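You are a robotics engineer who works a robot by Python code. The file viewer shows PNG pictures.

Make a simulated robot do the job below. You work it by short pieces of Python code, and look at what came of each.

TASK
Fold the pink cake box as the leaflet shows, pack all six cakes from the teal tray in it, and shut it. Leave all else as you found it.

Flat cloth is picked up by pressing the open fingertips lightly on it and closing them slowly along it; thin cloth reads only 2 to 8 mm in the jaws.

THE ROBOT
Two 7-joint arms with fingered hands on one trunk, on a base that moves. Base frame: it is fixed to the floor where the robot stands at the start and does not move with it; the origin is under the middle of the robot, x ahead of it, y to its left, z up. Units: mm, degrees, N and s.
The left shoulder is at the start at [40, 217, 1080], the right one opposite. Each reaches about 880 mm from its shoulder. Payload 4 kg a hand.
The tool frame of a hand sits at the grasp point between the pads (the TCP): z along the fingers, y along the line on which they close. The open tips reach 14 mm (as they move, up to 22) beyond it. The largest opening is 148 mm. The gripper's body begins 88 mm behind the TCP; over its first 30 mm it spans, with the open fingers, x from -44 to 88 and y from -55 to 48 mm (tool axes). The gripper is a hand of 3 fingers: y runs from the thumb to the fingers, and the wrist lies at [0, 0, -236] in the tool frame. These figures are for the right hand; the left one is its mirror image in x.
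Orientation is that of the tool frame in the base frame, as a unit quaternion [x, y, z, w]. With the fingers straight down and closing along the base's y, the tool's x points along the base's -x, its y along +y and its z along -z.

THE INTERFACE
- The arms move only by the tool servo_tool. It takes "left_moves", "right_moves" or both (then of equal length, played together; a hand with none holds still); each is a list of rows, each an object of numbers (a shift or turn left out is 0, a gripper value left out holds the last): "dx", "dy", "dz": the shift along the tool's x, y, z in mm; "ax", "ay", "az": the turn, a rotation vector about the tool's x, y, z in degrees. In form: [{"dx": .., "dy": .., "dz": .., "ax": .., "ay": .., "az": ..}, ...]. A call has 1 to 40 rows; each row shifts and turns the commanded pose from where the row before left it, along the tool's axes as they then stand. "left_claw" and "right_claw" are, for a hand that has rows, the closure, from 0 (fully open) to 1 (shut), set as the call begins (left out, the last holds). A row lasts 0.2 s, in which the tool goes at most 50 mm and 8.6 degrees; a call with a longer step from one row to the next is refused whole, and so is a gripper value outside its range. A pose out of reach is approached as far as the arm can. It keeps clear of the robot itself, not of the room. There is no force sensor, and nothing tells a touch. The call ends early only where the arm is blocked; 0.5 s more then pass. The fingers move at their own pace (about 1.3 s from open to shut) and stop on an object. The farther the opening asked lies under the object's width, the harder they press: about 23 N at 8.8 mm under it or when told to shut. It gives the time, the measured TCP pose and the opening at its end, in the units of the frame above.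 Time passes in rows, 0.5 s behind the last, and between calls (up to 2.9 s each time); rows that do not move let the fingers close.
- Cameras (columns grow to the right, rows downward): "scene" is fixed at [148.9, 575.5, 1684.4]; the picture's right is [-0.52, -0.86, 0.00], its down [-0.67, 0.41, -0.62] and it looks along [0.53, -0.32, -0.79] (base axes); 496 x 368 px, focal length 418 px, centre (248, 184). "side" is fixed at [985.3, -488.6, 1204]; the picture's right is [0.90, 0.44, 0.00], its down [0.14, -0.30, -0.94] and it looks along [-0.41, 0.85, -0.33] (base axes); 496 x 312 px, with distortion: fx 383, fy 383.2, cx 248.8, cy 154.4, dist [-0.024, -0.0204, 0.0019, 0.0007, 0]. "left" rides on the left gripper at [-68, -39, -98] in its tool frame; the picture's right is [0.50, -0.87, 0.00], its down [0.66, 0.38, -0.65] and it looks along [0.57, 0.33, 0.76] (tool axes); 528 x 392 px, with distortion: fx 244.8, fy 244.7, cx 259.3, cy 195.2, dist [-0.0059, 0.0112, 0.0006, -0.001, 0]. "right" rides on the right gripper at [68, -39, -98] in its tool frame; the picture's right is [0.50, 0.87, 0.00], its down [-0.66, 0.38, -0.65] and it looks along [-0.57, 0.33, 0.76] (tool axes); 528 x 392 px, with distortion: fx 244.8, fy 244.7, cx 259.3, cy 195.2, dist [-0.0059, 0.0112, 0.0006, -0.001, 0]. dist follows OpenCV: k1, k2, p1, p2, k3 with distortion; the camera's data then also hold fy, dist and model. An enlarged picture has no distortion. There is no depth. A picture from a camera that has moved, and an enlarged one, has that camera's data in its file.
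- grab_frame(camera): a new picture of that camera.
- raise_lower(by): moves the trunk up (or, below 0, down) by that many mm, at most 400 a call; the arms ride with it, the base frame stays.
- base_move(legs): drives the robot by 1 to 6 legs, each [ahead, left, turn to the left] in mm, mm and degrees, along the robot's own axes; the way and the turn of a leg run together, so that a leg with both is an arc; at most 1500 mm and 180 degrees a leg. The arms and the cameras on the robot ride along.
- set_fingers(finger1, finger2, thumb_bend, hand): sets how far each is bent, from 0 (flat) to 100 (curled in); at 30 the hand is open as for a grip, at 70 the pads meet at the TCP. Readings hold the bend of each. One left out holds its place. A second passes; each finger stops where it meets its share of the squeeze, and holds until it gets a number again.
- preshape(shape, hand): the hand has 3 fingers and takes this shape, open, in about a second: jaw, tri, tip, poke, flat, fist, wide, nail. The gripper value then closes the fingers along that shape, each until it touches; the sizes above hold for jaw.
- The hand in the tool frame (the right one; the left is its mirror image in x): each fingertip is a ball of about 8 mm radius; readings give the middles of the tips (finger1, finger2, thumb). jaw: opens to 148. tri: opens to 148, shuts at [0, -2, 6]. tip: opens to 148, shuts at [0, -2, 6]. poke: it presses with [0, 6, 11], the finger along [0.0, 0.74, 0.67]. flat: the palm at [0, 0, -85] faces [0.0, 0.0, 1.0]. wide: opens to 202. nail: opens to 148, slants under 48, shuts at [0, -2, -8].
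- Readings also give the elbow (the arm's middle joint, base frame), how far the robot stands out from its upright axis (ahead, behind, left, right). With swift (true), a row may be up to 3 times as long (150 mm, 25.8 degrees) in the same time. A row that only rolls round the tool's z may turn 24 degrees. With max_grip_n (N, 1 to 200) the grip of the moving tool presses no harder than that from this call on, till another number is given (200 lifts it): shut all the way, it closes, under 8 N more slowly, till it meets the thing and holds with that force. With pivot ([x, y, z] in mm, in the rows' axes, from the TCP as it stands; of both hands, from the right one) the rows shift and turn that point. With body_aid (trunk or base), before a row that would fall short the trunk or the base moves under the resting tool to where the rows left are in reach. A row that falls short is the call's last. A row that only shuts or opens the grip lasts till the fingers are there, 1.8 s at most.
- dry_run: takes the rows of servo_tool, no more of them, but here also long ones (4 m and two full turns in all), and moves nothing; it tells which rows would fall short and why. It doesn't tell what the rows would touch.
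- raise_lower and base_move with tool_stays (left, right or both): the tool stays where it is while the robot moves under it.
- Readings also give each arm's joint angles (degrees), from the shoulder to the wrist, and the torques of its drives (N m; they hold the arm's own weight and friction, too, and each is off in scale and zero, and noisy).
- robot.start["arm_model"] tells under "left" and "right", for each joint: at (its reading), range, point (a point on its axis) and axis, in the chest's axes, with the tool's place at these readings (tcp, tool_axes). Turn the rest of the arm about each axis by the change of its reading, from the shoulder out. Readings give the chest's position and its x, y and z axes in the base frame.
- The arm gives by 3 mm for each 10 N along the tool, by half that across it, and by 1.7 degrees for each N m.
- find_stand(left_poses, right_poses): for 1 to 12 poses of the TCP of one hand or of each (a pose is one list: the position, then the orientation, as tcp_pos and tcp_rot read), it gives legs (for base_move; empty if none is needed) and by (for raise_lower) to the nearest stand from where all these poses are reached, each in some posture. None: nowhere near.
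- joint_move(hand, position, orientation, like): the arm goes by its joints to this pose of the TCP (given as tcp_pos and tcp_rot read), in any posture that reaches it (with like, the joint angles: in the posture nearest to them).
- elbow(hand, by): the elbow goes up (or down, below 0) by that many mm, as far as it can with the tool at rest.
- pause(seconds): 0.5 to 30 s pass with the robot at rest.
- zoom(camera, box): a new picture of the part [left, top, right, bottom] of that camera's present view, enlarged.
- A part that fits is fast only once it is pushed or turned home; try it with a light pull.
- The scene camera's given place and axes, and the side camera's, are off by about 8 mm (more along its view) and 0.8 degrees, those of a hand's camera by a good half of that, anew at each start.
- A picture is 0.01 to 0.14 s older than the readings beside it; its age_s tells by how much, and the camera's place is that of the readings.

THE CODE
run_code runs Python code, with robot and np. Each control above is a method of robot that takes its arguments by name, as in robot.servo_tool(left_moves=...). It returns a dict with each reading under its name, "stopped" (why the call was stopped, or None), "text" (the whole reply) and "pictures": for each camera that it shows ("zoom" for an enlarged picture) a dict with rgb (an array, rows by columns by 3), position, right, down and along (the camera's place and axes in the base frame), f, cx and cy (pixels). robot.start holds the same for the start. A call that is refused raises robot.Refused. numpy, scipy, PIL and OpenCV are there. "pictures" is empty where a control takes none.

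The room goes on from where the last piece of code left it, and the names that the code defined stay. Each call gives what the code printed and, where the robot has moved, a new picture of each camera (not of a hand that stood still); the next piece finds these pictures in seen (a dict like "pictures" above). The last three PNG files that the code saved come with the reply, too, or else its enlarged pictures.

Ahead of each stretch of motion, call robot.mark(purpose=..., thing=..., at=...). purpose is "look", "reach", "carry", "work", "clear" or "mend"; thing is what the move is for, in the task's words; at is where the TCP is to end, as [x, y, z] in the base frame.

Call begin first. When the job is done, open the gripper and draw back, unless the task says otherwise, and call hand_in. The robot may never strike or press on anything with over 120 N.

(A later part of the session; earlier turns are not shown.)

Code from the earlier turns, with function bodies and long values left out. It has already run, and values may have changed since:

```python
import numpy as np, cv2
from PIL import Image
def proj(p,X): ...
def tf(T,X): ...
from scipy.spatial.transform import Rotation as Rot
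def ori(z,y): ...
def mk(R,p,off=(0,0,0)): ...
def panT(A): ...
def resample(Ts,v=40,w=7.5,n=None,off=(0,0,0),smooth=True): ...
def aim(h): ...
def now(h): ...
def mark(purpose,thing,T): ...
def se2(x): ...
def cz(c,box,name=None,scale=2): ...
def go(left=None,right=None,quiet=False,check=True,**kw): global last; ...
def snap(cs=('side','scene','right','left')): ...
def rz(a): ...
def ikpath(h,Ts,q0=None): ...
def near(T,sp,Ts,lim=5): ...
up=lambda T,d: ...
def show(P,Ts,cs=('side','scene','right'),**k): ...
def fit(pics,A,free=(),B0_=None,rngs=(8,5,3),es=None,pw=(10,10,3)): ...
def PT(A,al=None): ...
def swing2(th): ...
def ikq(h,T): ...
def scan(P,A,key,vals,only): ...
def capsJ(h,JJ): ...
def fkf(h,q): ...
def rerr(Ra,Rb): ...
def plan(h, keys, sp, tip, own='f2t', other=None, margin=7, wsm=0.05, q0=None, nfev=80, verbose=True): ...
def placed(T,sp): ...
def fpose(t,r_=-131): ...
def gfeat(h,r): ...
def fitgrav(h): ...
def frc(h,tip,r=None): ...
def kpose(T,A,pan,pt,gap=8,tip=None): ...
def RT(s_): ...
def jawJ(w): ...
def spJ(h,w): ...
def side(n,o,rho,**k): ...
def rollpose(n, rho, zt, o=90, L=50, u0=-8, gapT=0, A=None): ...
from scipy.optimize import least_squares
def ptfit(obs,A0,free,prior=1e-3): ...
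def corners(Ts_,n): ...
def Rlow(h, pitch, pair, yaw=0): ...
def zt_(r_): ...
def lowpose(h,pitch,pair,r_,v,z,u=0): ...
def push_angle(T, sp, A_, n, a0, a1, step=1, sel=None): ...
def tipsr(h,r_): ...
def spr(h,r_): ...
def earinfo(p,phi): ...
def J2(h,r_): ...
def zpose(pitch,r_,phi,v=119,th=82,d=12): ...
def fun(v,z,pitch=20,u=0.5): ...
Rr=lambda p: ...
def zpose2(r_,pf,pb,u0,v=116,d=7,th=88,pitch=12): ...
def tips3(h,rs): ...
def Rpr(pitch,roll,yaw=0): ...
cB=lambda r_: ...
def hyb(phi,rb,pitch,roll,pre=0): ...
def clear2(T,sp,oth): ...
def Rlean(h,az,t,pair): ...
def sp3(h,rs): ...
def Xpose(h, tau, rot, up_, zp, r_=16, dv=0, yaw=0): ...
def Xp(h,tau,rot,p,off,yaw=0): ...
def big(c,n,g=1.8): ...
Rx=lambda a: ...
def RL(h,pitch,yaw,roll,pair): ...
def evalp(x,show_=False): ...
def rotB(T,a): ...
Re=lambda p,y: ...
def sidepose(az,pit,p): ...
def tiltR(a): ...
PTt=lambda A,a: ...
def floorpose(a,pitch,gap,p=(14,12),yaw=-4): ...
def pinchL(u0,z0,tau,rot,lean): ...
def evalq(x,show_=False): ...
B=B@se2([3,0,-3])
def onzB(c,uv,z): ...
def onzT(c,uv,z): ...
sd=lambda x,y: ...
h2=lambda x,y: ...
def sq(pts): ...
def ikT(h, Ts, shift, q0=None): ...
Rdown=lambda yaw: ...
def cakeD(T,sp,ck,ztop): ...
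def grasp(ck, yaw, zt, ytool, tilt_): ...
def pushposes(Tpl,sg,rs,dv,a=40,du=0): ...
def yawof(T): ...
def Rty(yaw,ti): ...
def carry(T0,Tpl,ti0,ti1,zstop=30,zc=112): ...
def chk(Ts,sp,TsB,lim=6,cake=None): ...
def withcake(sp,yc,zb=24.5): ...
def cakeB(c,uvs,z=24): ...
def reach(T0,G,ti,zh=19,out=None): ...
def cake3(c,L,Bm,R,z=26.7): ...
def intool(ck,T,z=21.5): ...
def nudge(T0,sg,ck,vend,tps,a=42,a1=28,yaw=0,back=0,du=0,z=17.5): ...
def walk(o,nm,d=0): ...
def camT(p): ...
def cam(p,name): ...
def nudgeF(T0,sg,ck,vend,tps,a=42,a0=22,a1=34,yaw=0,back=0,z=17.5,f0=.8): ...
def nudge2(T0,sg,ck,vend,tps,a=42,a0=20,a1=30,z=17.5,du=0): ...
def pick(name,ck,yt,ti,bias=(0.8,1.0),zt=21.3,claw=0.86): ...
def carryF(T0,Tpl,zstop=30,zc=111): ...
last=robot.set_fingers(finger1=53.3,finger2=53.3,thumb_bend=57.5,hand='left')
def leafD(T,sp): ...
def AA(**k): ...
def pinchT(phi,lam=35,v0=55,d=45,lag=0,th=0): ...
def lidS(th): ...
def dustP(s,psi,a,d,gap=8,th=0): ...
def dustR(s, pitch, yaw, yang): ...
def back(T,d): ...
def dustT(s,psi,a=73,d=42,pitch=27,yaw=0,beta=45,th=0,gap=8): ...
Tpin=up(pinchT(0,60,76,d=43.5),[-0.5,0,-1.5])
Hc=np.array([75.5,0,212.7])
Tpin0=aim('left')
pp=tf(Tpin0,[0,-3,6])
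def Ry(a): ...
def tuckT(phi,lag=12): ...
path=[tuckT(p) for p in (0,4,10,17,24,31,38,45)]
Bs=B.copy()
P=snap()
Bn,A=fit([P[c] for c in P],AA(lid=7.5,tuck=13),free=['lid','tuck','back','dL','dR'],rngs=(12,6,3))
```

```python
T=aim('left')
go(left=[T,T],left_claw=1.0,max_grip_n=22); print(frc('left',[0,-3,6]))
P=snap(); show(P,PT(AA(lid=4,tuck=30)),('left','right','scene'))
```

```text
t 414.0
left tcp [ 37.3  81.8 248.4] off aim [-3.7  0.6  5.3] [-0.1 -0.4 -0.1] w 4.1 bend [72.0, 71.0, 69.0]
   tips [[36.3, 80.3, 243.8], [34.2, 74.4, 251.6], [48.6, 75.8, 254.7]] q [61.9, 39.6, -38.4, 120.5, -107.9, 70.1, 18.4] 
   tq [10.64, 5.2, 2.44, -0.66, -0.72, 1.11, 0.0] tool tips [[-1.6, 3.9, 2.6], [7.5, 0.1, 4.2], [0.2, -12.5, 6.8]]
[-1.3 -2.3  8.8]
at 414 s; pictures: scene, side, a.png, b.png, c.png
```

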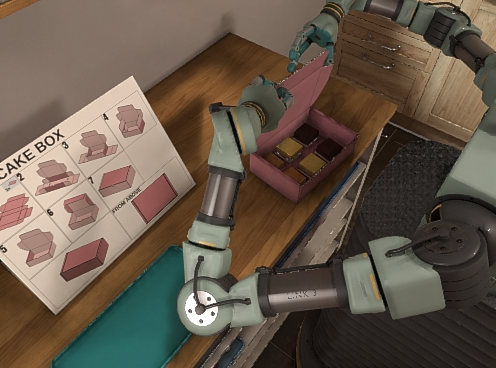

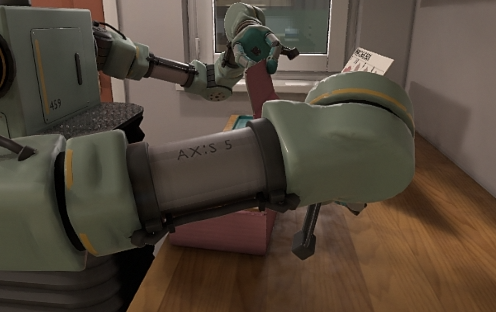

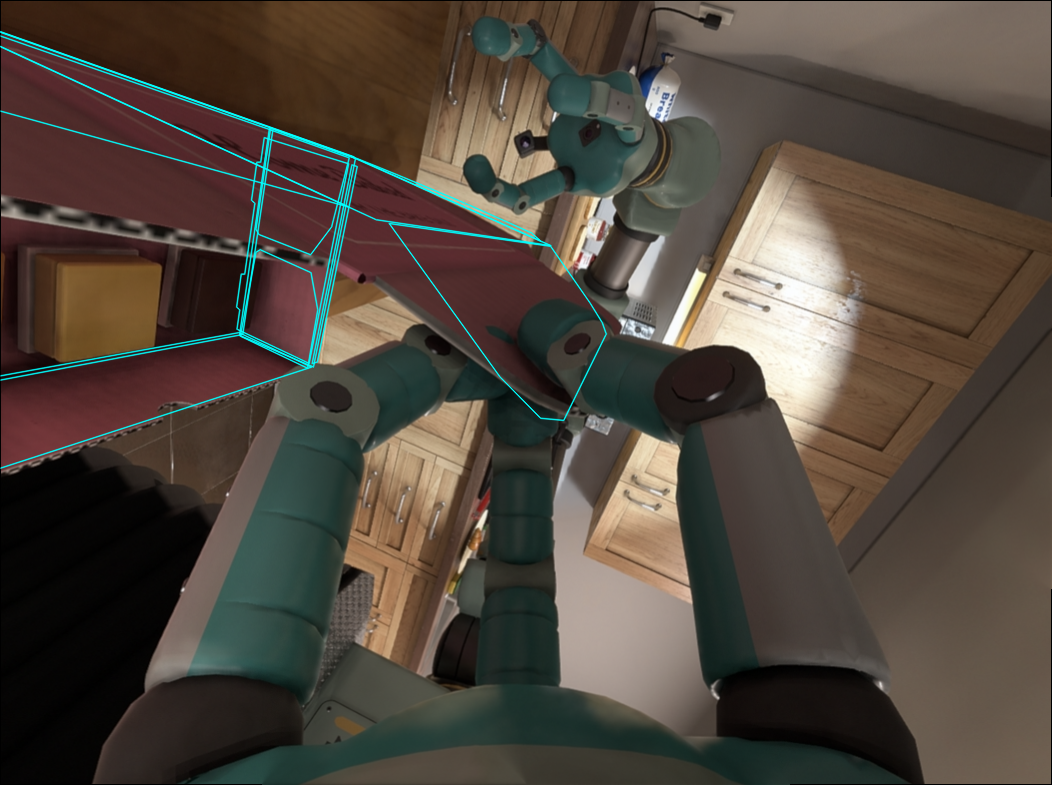

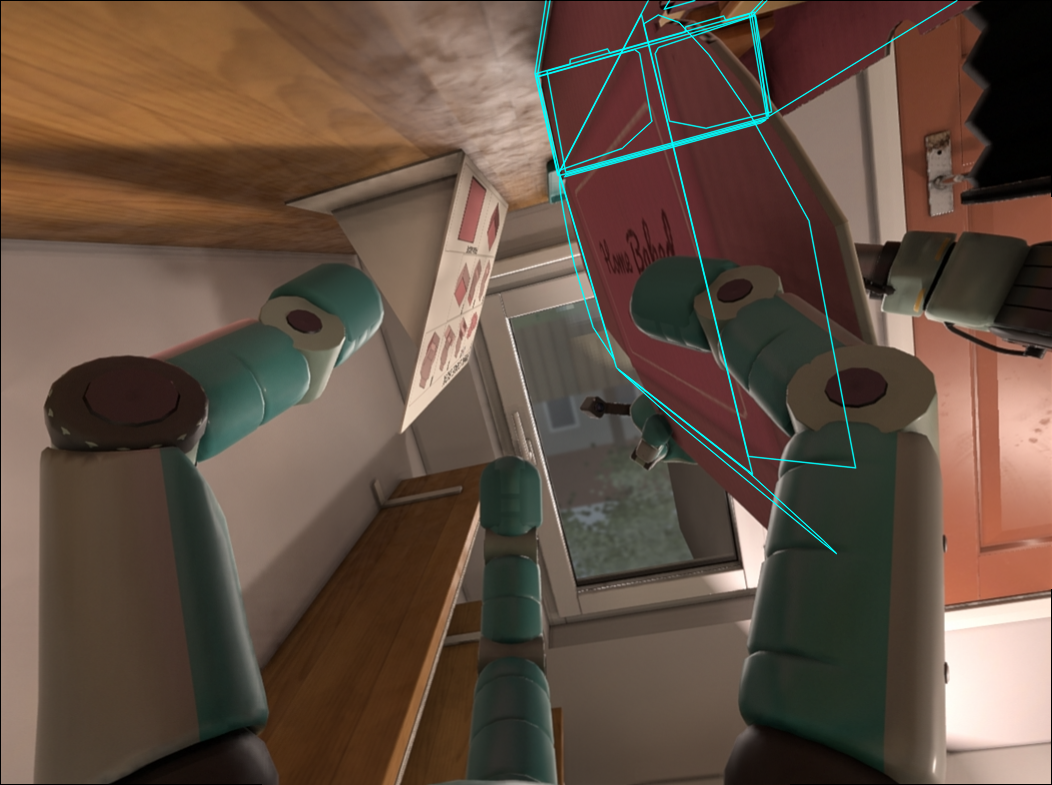

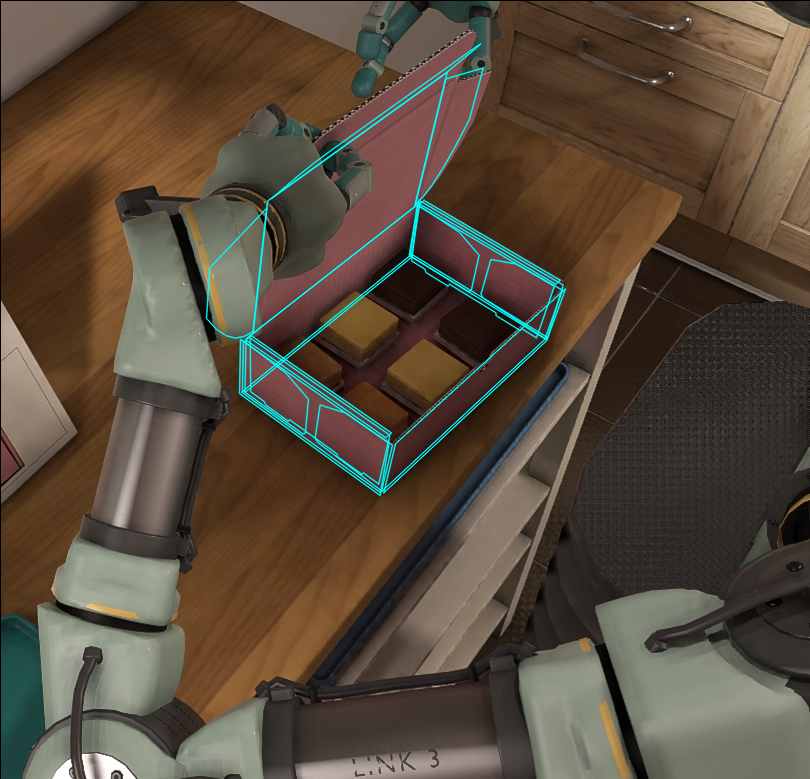

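```python
r_=29; t29=tipsr('left',r_); s29=spr('left',r_)
def leverT(phi,th=0,lam=58,v0=86,d0=14.5,gap=18.5):
    Tt=PT(AA(tuck=phi,lid=th))['tuck']; l=np.radians(lam); R0_=ori([-np.cos(l),-np.sin(l),0],[0,0,1])
    rho=np.degrees(np.arccos(gap/(1.732*r_)))-30
    for sg in (1,-1):
        R=R0_@rz(sg*rho)
        if abs((R@(t29[0]-t29[2]))[2]-gap)<.1: break
    return Tt@mk(R,[291+d0,v0,8],t29[0])
q=None
for th,ph in ((7,4),(4,15),(1,30),(0,50),(0,70),(0,90),(0,112)):
    T=leverT(ph,th); q=ikpath('left',[T,T],q)[-1][:7]; Tt=PT(AA(tuck=ph,lid=th))
    print(th,ph,(tf(np.linalg.inv(Tt['tuck'])@T,t29)-[291,0,-1.5]).round().tolist(),near(T,s29,Tt,5),q,tf(T,[0,0,-236]).round())
T=leverT(4,7); D=np.linalg.inv(now('left'))@T; print(T[:3,3]-now('left')[:3,3],np.degrees(Rot.from_matrix(D[:3,:3]).as_rotvec()))
```

```text
7 4 [[15.0, 86.0, 9.0], [48.0, 65.0, 41.0], [54.0, 61.0, -9.0]] {('f0m', 'lid'): 2.0, ('f0t', 'lid'): 4.0, ('f0m', 'tuck'): -2.9, ('f0t', 'tuck'): -1.6, ('f2t', 'tuck'): -0.5} [ 72.  35. -45. 106. -97.  86.  -9.] [ 13. 276. 374.]
4 15 [[14.0, 86.0, 9.0], [48.0, 65.0, 41.0], [54.0, 61.0, -9.0]] {('f0m', 'lid'): 2.0, ('f0t', 'lid'): 4.0, ('f0m', 'tuck'): -2.9, ('f0t', 'tuck'): -1.6, ('f2t', 'tuck'): -0.5} [  71.   37.  -44.  110. -100.   82.  -11.] [ -2. 276. 367.]
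1 30 [[14.0, 86.0, 9.0], [48.0, 65.0, 41.0], [54.0, 61.0, -9.0]] {('f0m', 'lid'): 2.0, ('f0t', 'lid'): 4.0, ('f0m', 'tuck'): -2.9, ('f0t', 'tuck'): -1.6, ('f2t', 'tuck'): -0.5} [  67.   38.  -43.  116. -105.   75.  -14.] [-24. 276. 350.]
0 50 [[14.0, 86.0, 10.0], [48.0, 65.0, 41.0], [54.0, 61.0, -9.0]] {('f0m', 'lid'): 2.0, ('f0t', 'lid'): 4.0, ('f0m', 'tuck'): -2.9, ('f0t', 'tuck'): -1.6, ('f2t', 'tuck'): -0.5, ('f0m', 'dL'): 4.3} [  59.   41.  -41.  125. -114.   64.  -19.] [-61. 276. 310.]
0 70 [[14.0, 86.0, 9.0], [48.0, 65.0, 41.0], [54.0, 61.0, -9.0]] {('f0m', 'lid'): 1.6, ('f0t', 'lid'): 3.6, ('f0m', 'tuck'): -2.9, ('f0t', 'tuck'): -1.6, ('f2t', 'tuck'): -0.5, ('f0m', 'dL'): 2.1, ('f0t', 'dL'): 4.1} [  49.   43.  -40.  130. -122.   50.  -28.] [-86. 276. 258.]
0 90 [[14.0, 86.0, 9.0], [48.0, 65.0, 41.0], [54.0, 61.0, -9.0]] {('f0m', 'lid'): -0.4, ('f0t', 'lid'): 1.6, ('f0m', 'tuck'): -2.9, ('f0t', 'tuck'): -1.6, ('f2t', 'tuck'): -0.5, ('f0m', 'dL'): -0.3, ('f0t', 'dL'): 1.7} [  41.   44.  -43.  129. -123.   30.  -43.] [-91. 276. 200.]
0 112 [[14.0, 86.0, 10.0], [48.0, 65.0, 41.0], [54.0, 61.0, -9.0]] {('f0m', 'lid'): -4.0, ('f0t', 'lid'): -2.0, ('f0m', 'tuck'): -2.9, ('f0t', 'tuck'): -1.6, ('f2t', 'tuck'): -0.5, ('f0p', 'dL'): 3.2, ('f0m', 'dL'): -4.0, ('f0t', 'dL'): -2.0} [  48.   49.  -64.  121. -130.   -6.  -41.] [-74. 276. 138.]
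[-0.8 -5.9  2.6] [-16.26   3.43  10.36]
at 414 s; pictures: none, as the robot has not moved
```

```python
from scipy.optimize import brentq
r_=28; t29=tipsr('left',r_); s29=spr('left',r_)
def leverT(phi,th=0,chi=None,lam=59,v0=86,d0=16,gap=19):
    Tt=PT(AA(tuck=phi,lid=th))['tuck']; l=np.radians(lam); chi=43+(phi+th-11)*(100-43)/101 if chi is None else chi
    R0_=Ry(-chi)@ori([0,-np.sin(l),-np.cos(l)],[-1,0,0]); n=Tt[:3,2]; e=Tt[:3,0]
    best=None
    for rho in np.arange(-90,90,.25):
        w=R0_@rz(rho)@(t29[0]-t29[2]); sc=abs(w@n-gap)+(100 if w@e>0 else 0)
        if best is None or sc<best[0]: best=(sc,rho)
    return mk(R0_@rz(best[1]),tf(Tt,[291+d0,v0,8]),t29[0]),best[1]
q=None
for th,ph in ((7,4),(5,12),(3,22),(1,35),(0,50),(0,70),(0,90),(0,112)):
    T,rho=leverT(ph,th); q=ikpath('left',[T,T],q)[-1][:7]; Tt=PT(AA(tuck=ph,lid=th))
    print(th,ph,rho,T[:3,3].round(1),(tf(np.linalg.inv(Tt['tuck'])@T,t29)-[291,0,-1.5]).round().tolist(),near(T,s29,Tt,3),q)
```

```text
7 4 7.75 [ 36.1  77.8 252. ] [[16.0, 86.0, 10.0], [47.0, 61.0, 37.0], [58.0, 71.0, -10.0]] {('f0m', 'tuck'): 1.2, ('f0t', 'tuck'): -0.0, ('f2t', 'tuck'): 0.0} [  64.   40.  -40.  121. -109.   70.   13.]
5 12 10.25 [ 37.3  77.6 250. ] [[16.0, 86.0, 10.0], [47.0, 61.0, 37.0], [58.0, 70.0, -10.0]] {('f0m', 'tuck'): 0.9, ('f0t', 'tuck'): -0.0, ('f2t', 'tuck'): 0.1} [  62.   40.  -40.  122. -110.   68.    9.]
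3 22 13.75 [ 37.6  77.3 246.3] [[16.0, 86.0, 9.0], [47.0, 62.0, 38.0], [57.0, 69.0, -9.0]] {('f0m', 'tuck'): 0.5, ('f0t', 'tuck'): -0.0, ('f2t', 'tuck'): -0.0} [  60.   41.  -40.  124. -112.   65.    4.]
1 35 18.25 [ 37.1  77.  240.1] [[16.0, 86.0, 10.0], [47.0, 62.0, 38.0], [57.0, 67.0, -9.0]] {('f0m', 'tuck'): -0.1, ('f0t', 'tuck'): -0.0, ('f2t', 'tuck'): -0.0} [  58.   42.  -40.  126. -114.   60.   -3.]
0 50 23.75 [ 34.5  76.8 230.7] [[16.0, 86.0, 10.0], [48.0, 63.0, 38.0], [56.0, 66.0, -10.0]] {('f0m', 'tuck'): -0.8, ('f0t', 'tuck'): -0.0, ('f2t', 'tuck'): 0.0} [  54.   43.  -41.  128. -117.   53.  -12.]
0 70 31.5 [ 31.2  76.7 215.7] [[16.0, 86.0, 9.0], [48.0, 65.0, 39.0], [55.0, 64.0, -9.0]] {('f0m', 'lid'): 2.9, ('f0m', 'tuck'): -1.9, ('f0t', 'tuck'): -0.6, ('f2t', 'tuck'): -0.0} [  48.   45.  -43.  130. -121.   41.  -25.]
0 90 39.0 [ 33.   76.9 200.8] [[16.0, 86.0, 9.0], [50.0, 67.0, 39.0], [54.0, 63.0, -10.0]] {('f0m', 'lid'): 0.6, ('f0t', 'lid'): 2.6, ('f0m', 'tuck'): -2.9, ('f0t', 'tuck'): -1.6, ('f2t', 'tuck'): 0.0, ('f0m', 'dL'): 0.6, ('f0t', 'dL'): 2.6} [  45.   47.  -48.  129. -121.   27.  -40.]
0 112 47.0 [ 40.5  77.4 186.1] [[16.0, 86.0, 10.0], [51.0, 69.0, 38.0], [53.0, 62.0, -10.0]] {('f0m', 'lid'): -2.9, ('f0t', 'lid'): -0.9, ('f0m', 'tuck'): -4.1, ('f0t', 'tuck'): -2.5, ('f2t', 'tuck'): 0.1, ('f0m', 'dL'): -2.9, ('f0t', 'dL'): -0.9} [  50.   50.  -62.  125. -123.    5.  -49.]
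at 414 s; pictures: none, as the robot has not moved
```

```python
OFF=np.array([2,-0.5,-2.5])
Ks=[aim('left')]+[up(leverT(ph,th,d0=d0)[0],OFF) for th,ph,d0 in ((7.3,4,16.5),(7,5,15),(5,12,14),(3,22,14.5),(1.5,31,15),(0.5,40,15.5),(0,50,16))]
Ks=[Ks[0],resample([Ks[0],Ks[1]],n=2)[1]]+Ks[1:]
print([round(np.degrees(Rot.from_matrix(a[:3,:3].T@b[:3,:3]).magnitude()),1) for a,b in zip(Ks,Ks[1:])])
path=Ks[:4]+resample(Ks[3:],w=6.5)[1:]
mark('mend','tuck flap of the lid',Ks[-1])
go(left=path,left_claw=0.73); print(frc('left',[0,-3,6]))
P=snap(); show(P,PT(AA(lid=0,tuck=50)),('left','right','scene'))
```

```text
[np.float64(4.1), np.float64(4.1), np.float64(0.6), np.float64(4.7), np.float64(7.7), np.float64(7.0), np.float64(7.5), np.float64(8.8)]
t 416.6
left tcp [ 34.1  75.4 230.1] off aim [-2.4 -0.9  2. ] [-0.1  0.6  0.2] w 27.8 bend [72.0, 75.0, 61.0]
   tips [[37.0, 80.3, 221.4], [30.7, 76.5, 231.9], [37.4, 67.5, 249.7]] q [54.2, 43.0, -41.1, 129.0, -118.7, 53.2, -9.7] 
   tq [11.71, 3.85, 5.51, 0.87, -0.35, -0.63, -0.22] tool tips [[-4.7, 9.3, -0.9], [2.4, -1.2, -2.9], [0.4, -21.0, 4.0]]
[-1.1  1.4 -0.1]
at 417 s; pictures: scene, left, side, a.png, b.png, c.png
```

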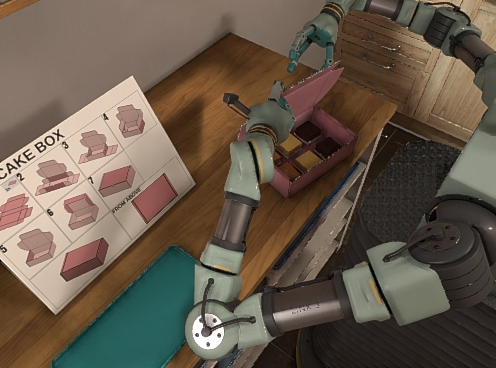

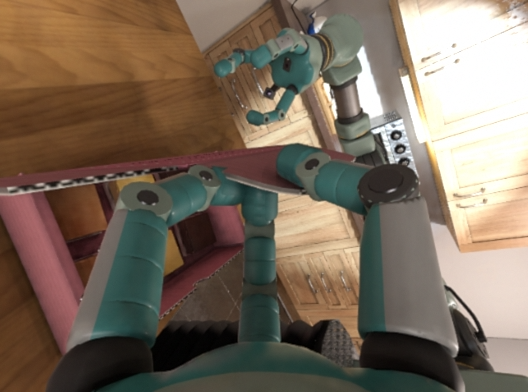

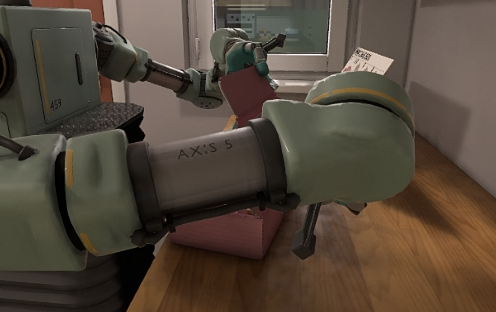

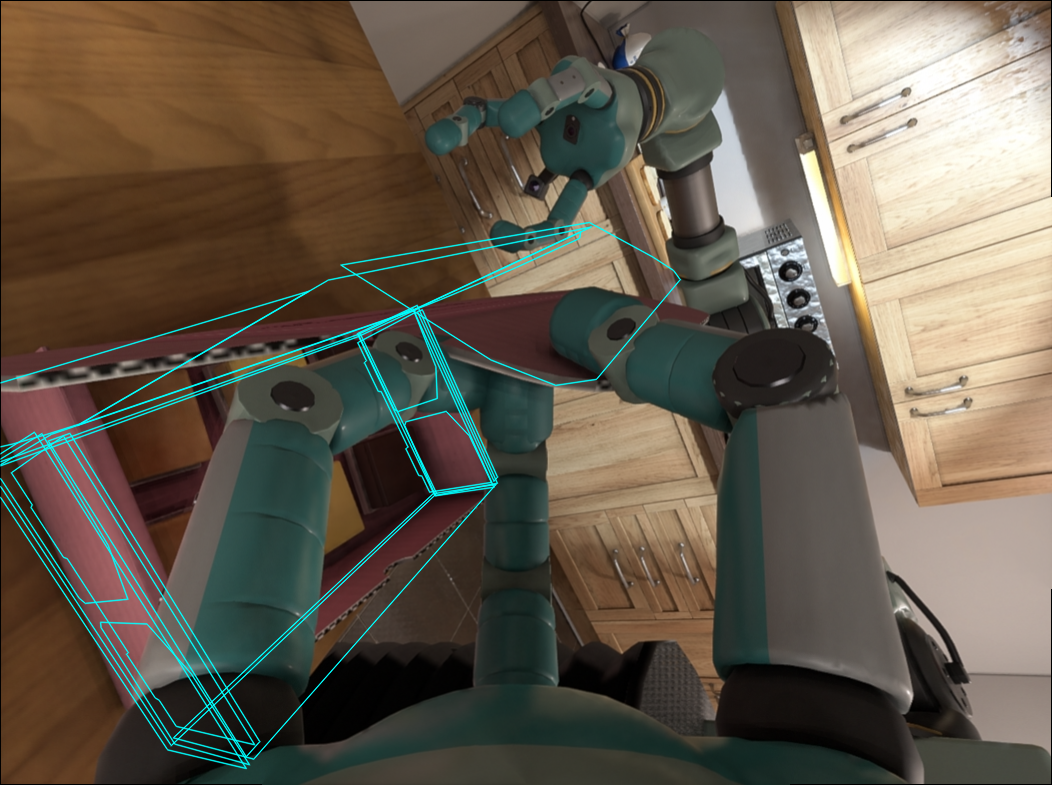

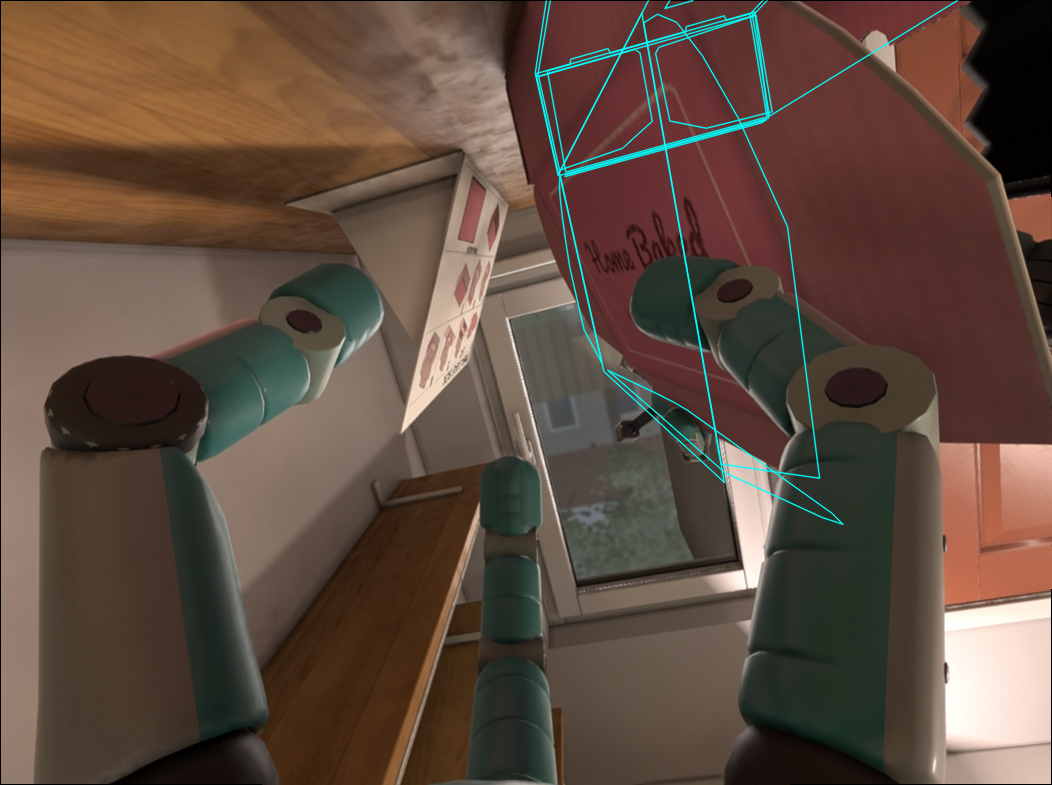

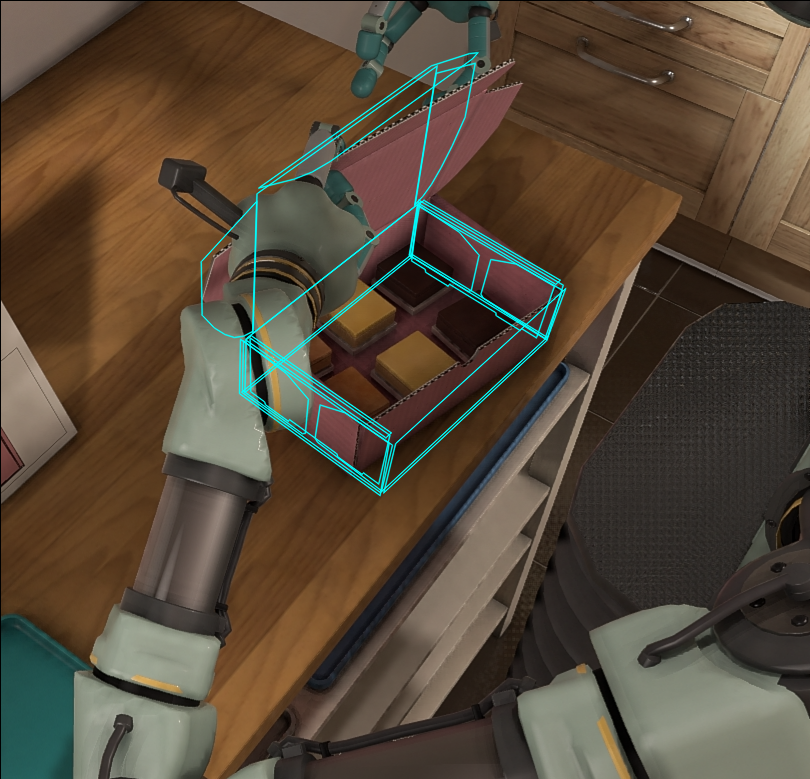

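```python
print(last['text'])
z1=cz('left',[170,110,370,250],'z1',2); z2=cz('side',[190,10,310,130],'z2',2)
Image.fromarray(np.clip(P['scene']['rgb']*1.3,0,255).astype(np.uint8)).save('s.png')
```

```text
t: 416.6
left_tcp_pos: [696.5, 154.1, 1094.3]
left_tcp_rot: [-0.281, 0.729, -0.577, 0.238]
left_width: 27.8
left_shape: jaw
left_bend: [72.0, 75.0, 61.0]
left_fingertips: [[-4.7, 9.3, -0.9], [2.4, -1.2, -2.9], [0.4, -21.0, 4.0]]
left_joint angles: [54.2, 43.0, -41.1, 129.0, -118.7, 53.2, -9.7]
left_joint torques: [11.71, 3.85, 5.51, 0.87, -0.35, -0.63, -0.22]
left_elbow: [363.7, 487.2, 1004.1]
right_tcp_pos: [857.5, -28.2, 1017.5]
right_tcp_rot: [-0.478, 0.705, 0.515, 0.099]
right_width: 71.3
right_shape: jaw
right_bend: [50.0, 51.0, 51.0]
right_fingertips: [[37.8, 22.2, 6.2], [-37.8, 22.8, 5.9], [0.1, -43.8, 6.9]]
right_joint angles: [75.2, 50.4, -66.8, 72.6, -70.3, 93.8, 31.9]
right_joint torques: [17.99, 3.19, 6.75, 0.79, 0.97, 0.17, -0.2]
right_elbow: [706.4, -379.1, 1094.9]
left joints allow a turn about the tool's z of: [240.0, -240.0]
trunk travel left (down, up): [-320.0, 186.0]
robot x, y, heading: [267.7, -34.5, 21.1]
stands out: [619.0, 276.0, 529.0, 554.0]
chest position: [268.3, -33.3, 1146.7]
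chest axes: [[0.9331, 0.3597, -0.004], [-0.3597, 0.9331, 0.0004], [0.0039, 0.0011, 1.0]]
Traceback (most recent call last):
  File "code275", line 2, in <module>
    z1=cz('left',[170,110,370,250],'z1',2); z2=cz('side',[190,10,310,130],'z2',2)
  File "code18", line 9, in cz
    def cz(c,box,name=None,scale=2): return cam(zoom(c,box,name,scale),c)
                                                ~~~~^^^^^^^^^^^^^^^^^^
  File "code2", line 7, in zoom
    im.save(name)
    ~~~~~~~^^^^^^
ValueError: unknown file extension:
at 417 s; pictures: 3206_zoom.png
```

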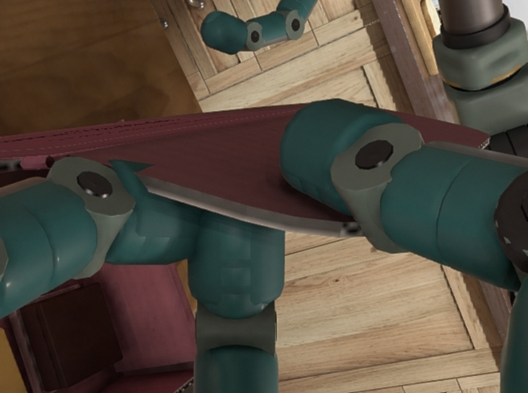

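```python
z2=cz('side',[190,10,310,130],'z2.png',2); z3=cz('scene',[235,60,355,180],'z3.png',2)
```

```text
at 417 s; pictures: z2.png, z3.png
```

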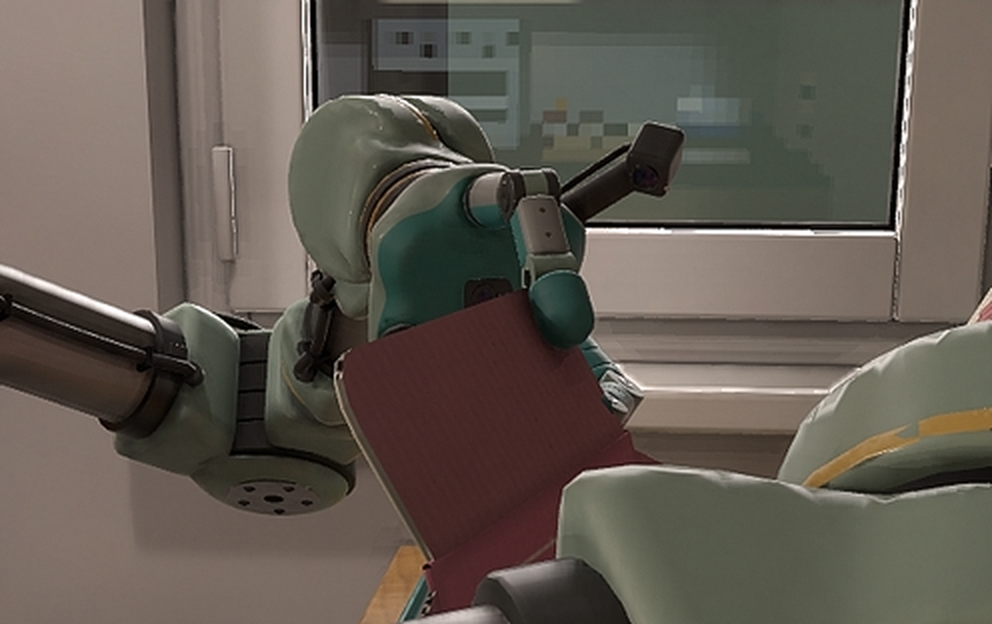

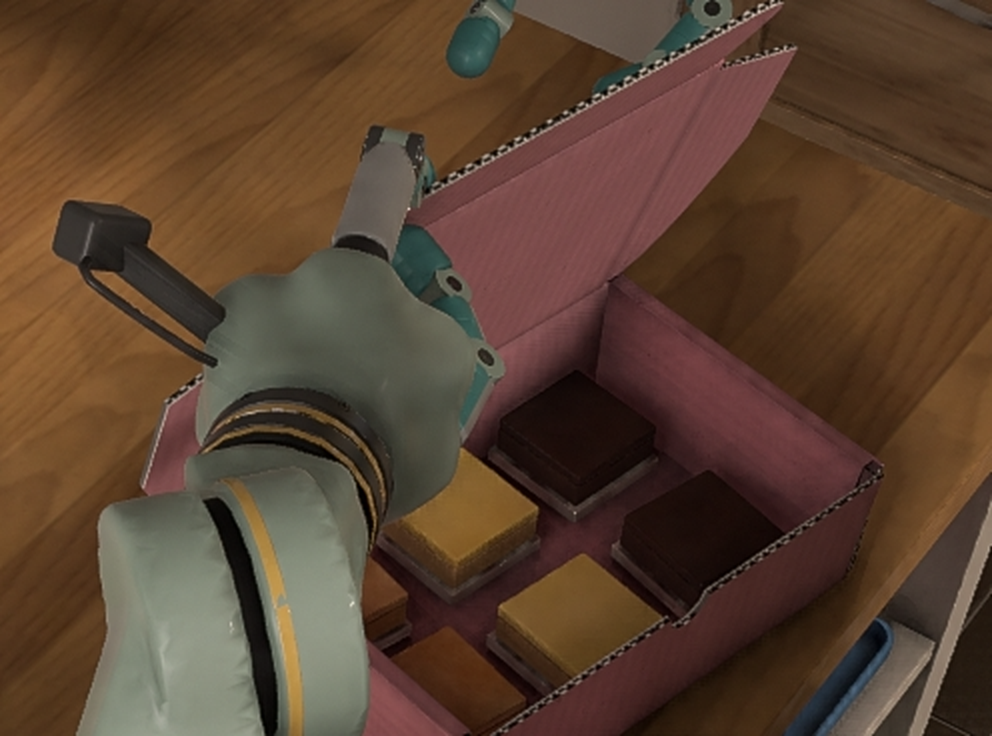

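```python
for k in ('left','side','scene'): Image.fromarray(np.clip(P[k]['rgb']*1.5,0,255).astype(np.uint8)).save(k+'.png')
```

```text
at 417 s; pictures: left.png, side.png, scene.png
```

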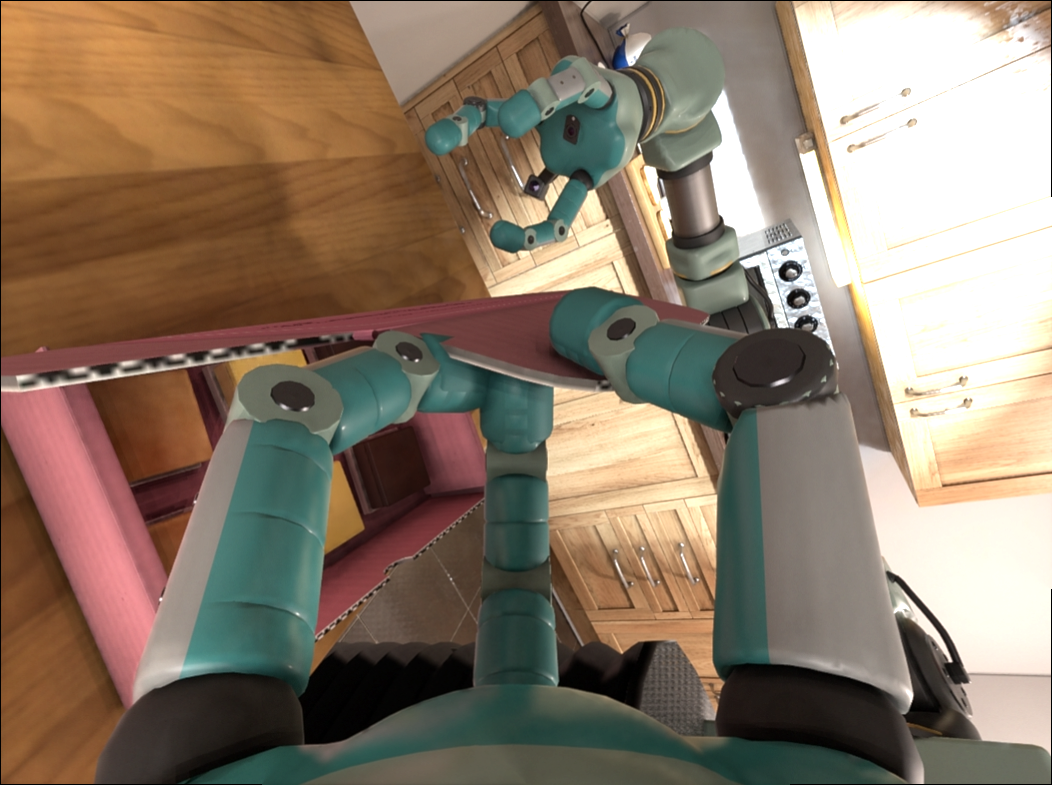

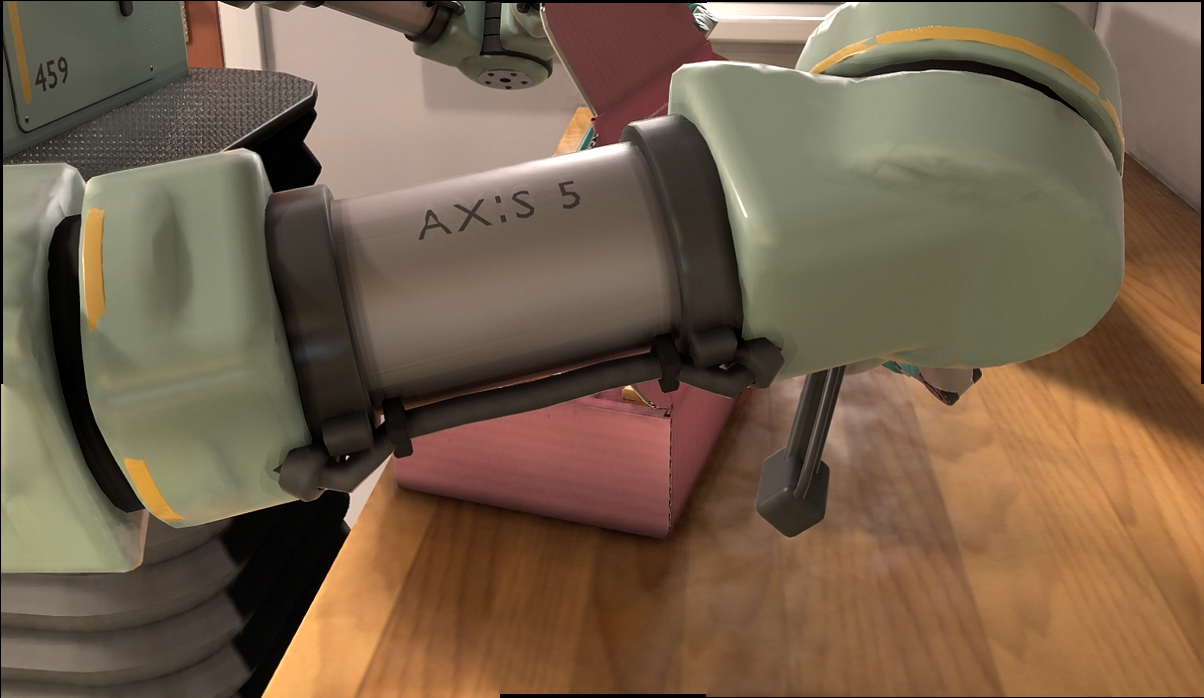

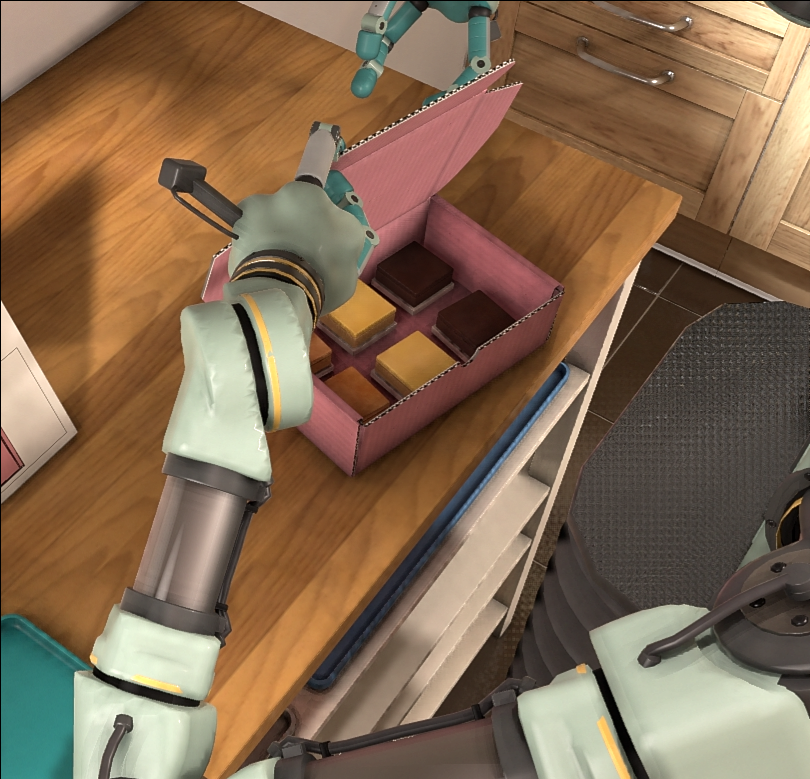

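```python
def ptfit2(obs,A0,free,B0=None):
    B0=B if B0 is None else B0
    def res(x):
        A_=dict(A0); A_.update(zip(free,x[3:])); Ts=panT(A_); Bx=B0@se2(x[:3]); o=[]
        for c,n,p,uv in obs:
            X=tf(Bx@Ts[n],list(p)+[-1.5]*(3-len(p))); o.append((proj(c,X)-uv)/c['f']*np.linalg.norm(X-c['position']))
        return np.r_[np.concatenate(o),1e-2*x[:3],1e-2*(x[3:]-np.array([A0.get(k,0) for k in free]))]
    r=least_squares(res,np.r_[0,0,0,[A0.get(k,0) for k in free]],loss='soft_l1'); A_=dict(A0); A_.update(zip(free,r.x[3:].round(1).tolist()))
    print('dB',r.x[:3].round(1),{k:A_[k] for k in free},'res',r.fun[:2*len(obs)].reshape(-1,2).round(1).tolist()); return B0@se2(r.x[:3]),A_
S,D,Lc=P['scene'],P['side'],P['left']
obs=[(S,'base',(-77,118,-3),(353,475)),(S,'front',(-143,-114),(563,290)),(S,'front',(-143,114),(362,423)),(S,'back',(143.5,-114),(433,197)),(S,'dR',(264,-164),(521,84)),(S,'dR',(284,-106),(489,92)),(S,'dL',(264,164),(213,259)),
(D,'base',(77,-118,-3),(669,540)),(D,'base',(-77,-118,-3),(396,487)),(z2,'lid',(291,-106),(428,566)),(z2,'tuck',(353,-81.5),(347,350)),(z2,'lid',(291,106),(628,432)),(Lc,'lid',(291,106),(378,333)),(Lc,'tuck',(353,81.5),(604,386))]
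Bn,A=ptfit2(obs,AA(lid=20,tuck=10),['lid','tuck','dL','dR'])
Bold=B.copy(); B=Bn; Bn,A=fit([P[c] for c in P],A,free=['lid','tuck','dL','dR','front'],rngs=(5,3)); print((np.linalg.inv(B)@Bn).round(2)); show(P,PT(A),('left','right','scene'))
Tt=PT(A); print((tf(np.linalg.inv(Tt['tuck'])@now('left'),last['left_fingertips'])-[291,0,-1.5]).round(1))
```

```text
dB [13.3 -7.7 -7.4] {'lid': 11.2, 'tuck': 36.7, 'dL': 10.6, 'dR': 11.4} res [[-1.7, 1.8], [-0.3, 0.2], [1.3, 0.2], [-0.8, -2.9], [1.1, -0.7], [-14.3, -7.6], [1.1, -3.5], [-0.0, 2.9], [0.1, 2.4], [-100.6, -148.9], [-97.6, -87.9], [-215.3, -158.3], [-3.6, -15.0], [-0.1, -0.1]]
box on table [-35.7 -27.5] -12.9 [(19, 1.39), (69, 0.85), (6, 0.79), (49, 0.61)] {'back': 90, 'lid': 15.1, 'front': 83.6, 'eFR': 90, 'eBR': 90, 'eFL': 90, 'eBL': 90, 'oR': 90, 'sR': 90, 'iR': 90, 'oL': 90, 'sL': 90, 'iL': 90, 'tuck': 29.6, 'dL': 0.2, 'dR': 4.4}
[[ 1.   -0.02  0.    2.4 ]
 [ 0.02  1.    0.   -5.26]
 [ 0.    0.    1.    0.  ]
 [ 0.    0.    0.    1.  ]]
[[ 27.1  90.3   9. ]
 [ 38.6  85.7   5.6]
 [ 45.8  77.6 -12.4]]
at 417 s; pictures: a.png, b.png, c.png
```

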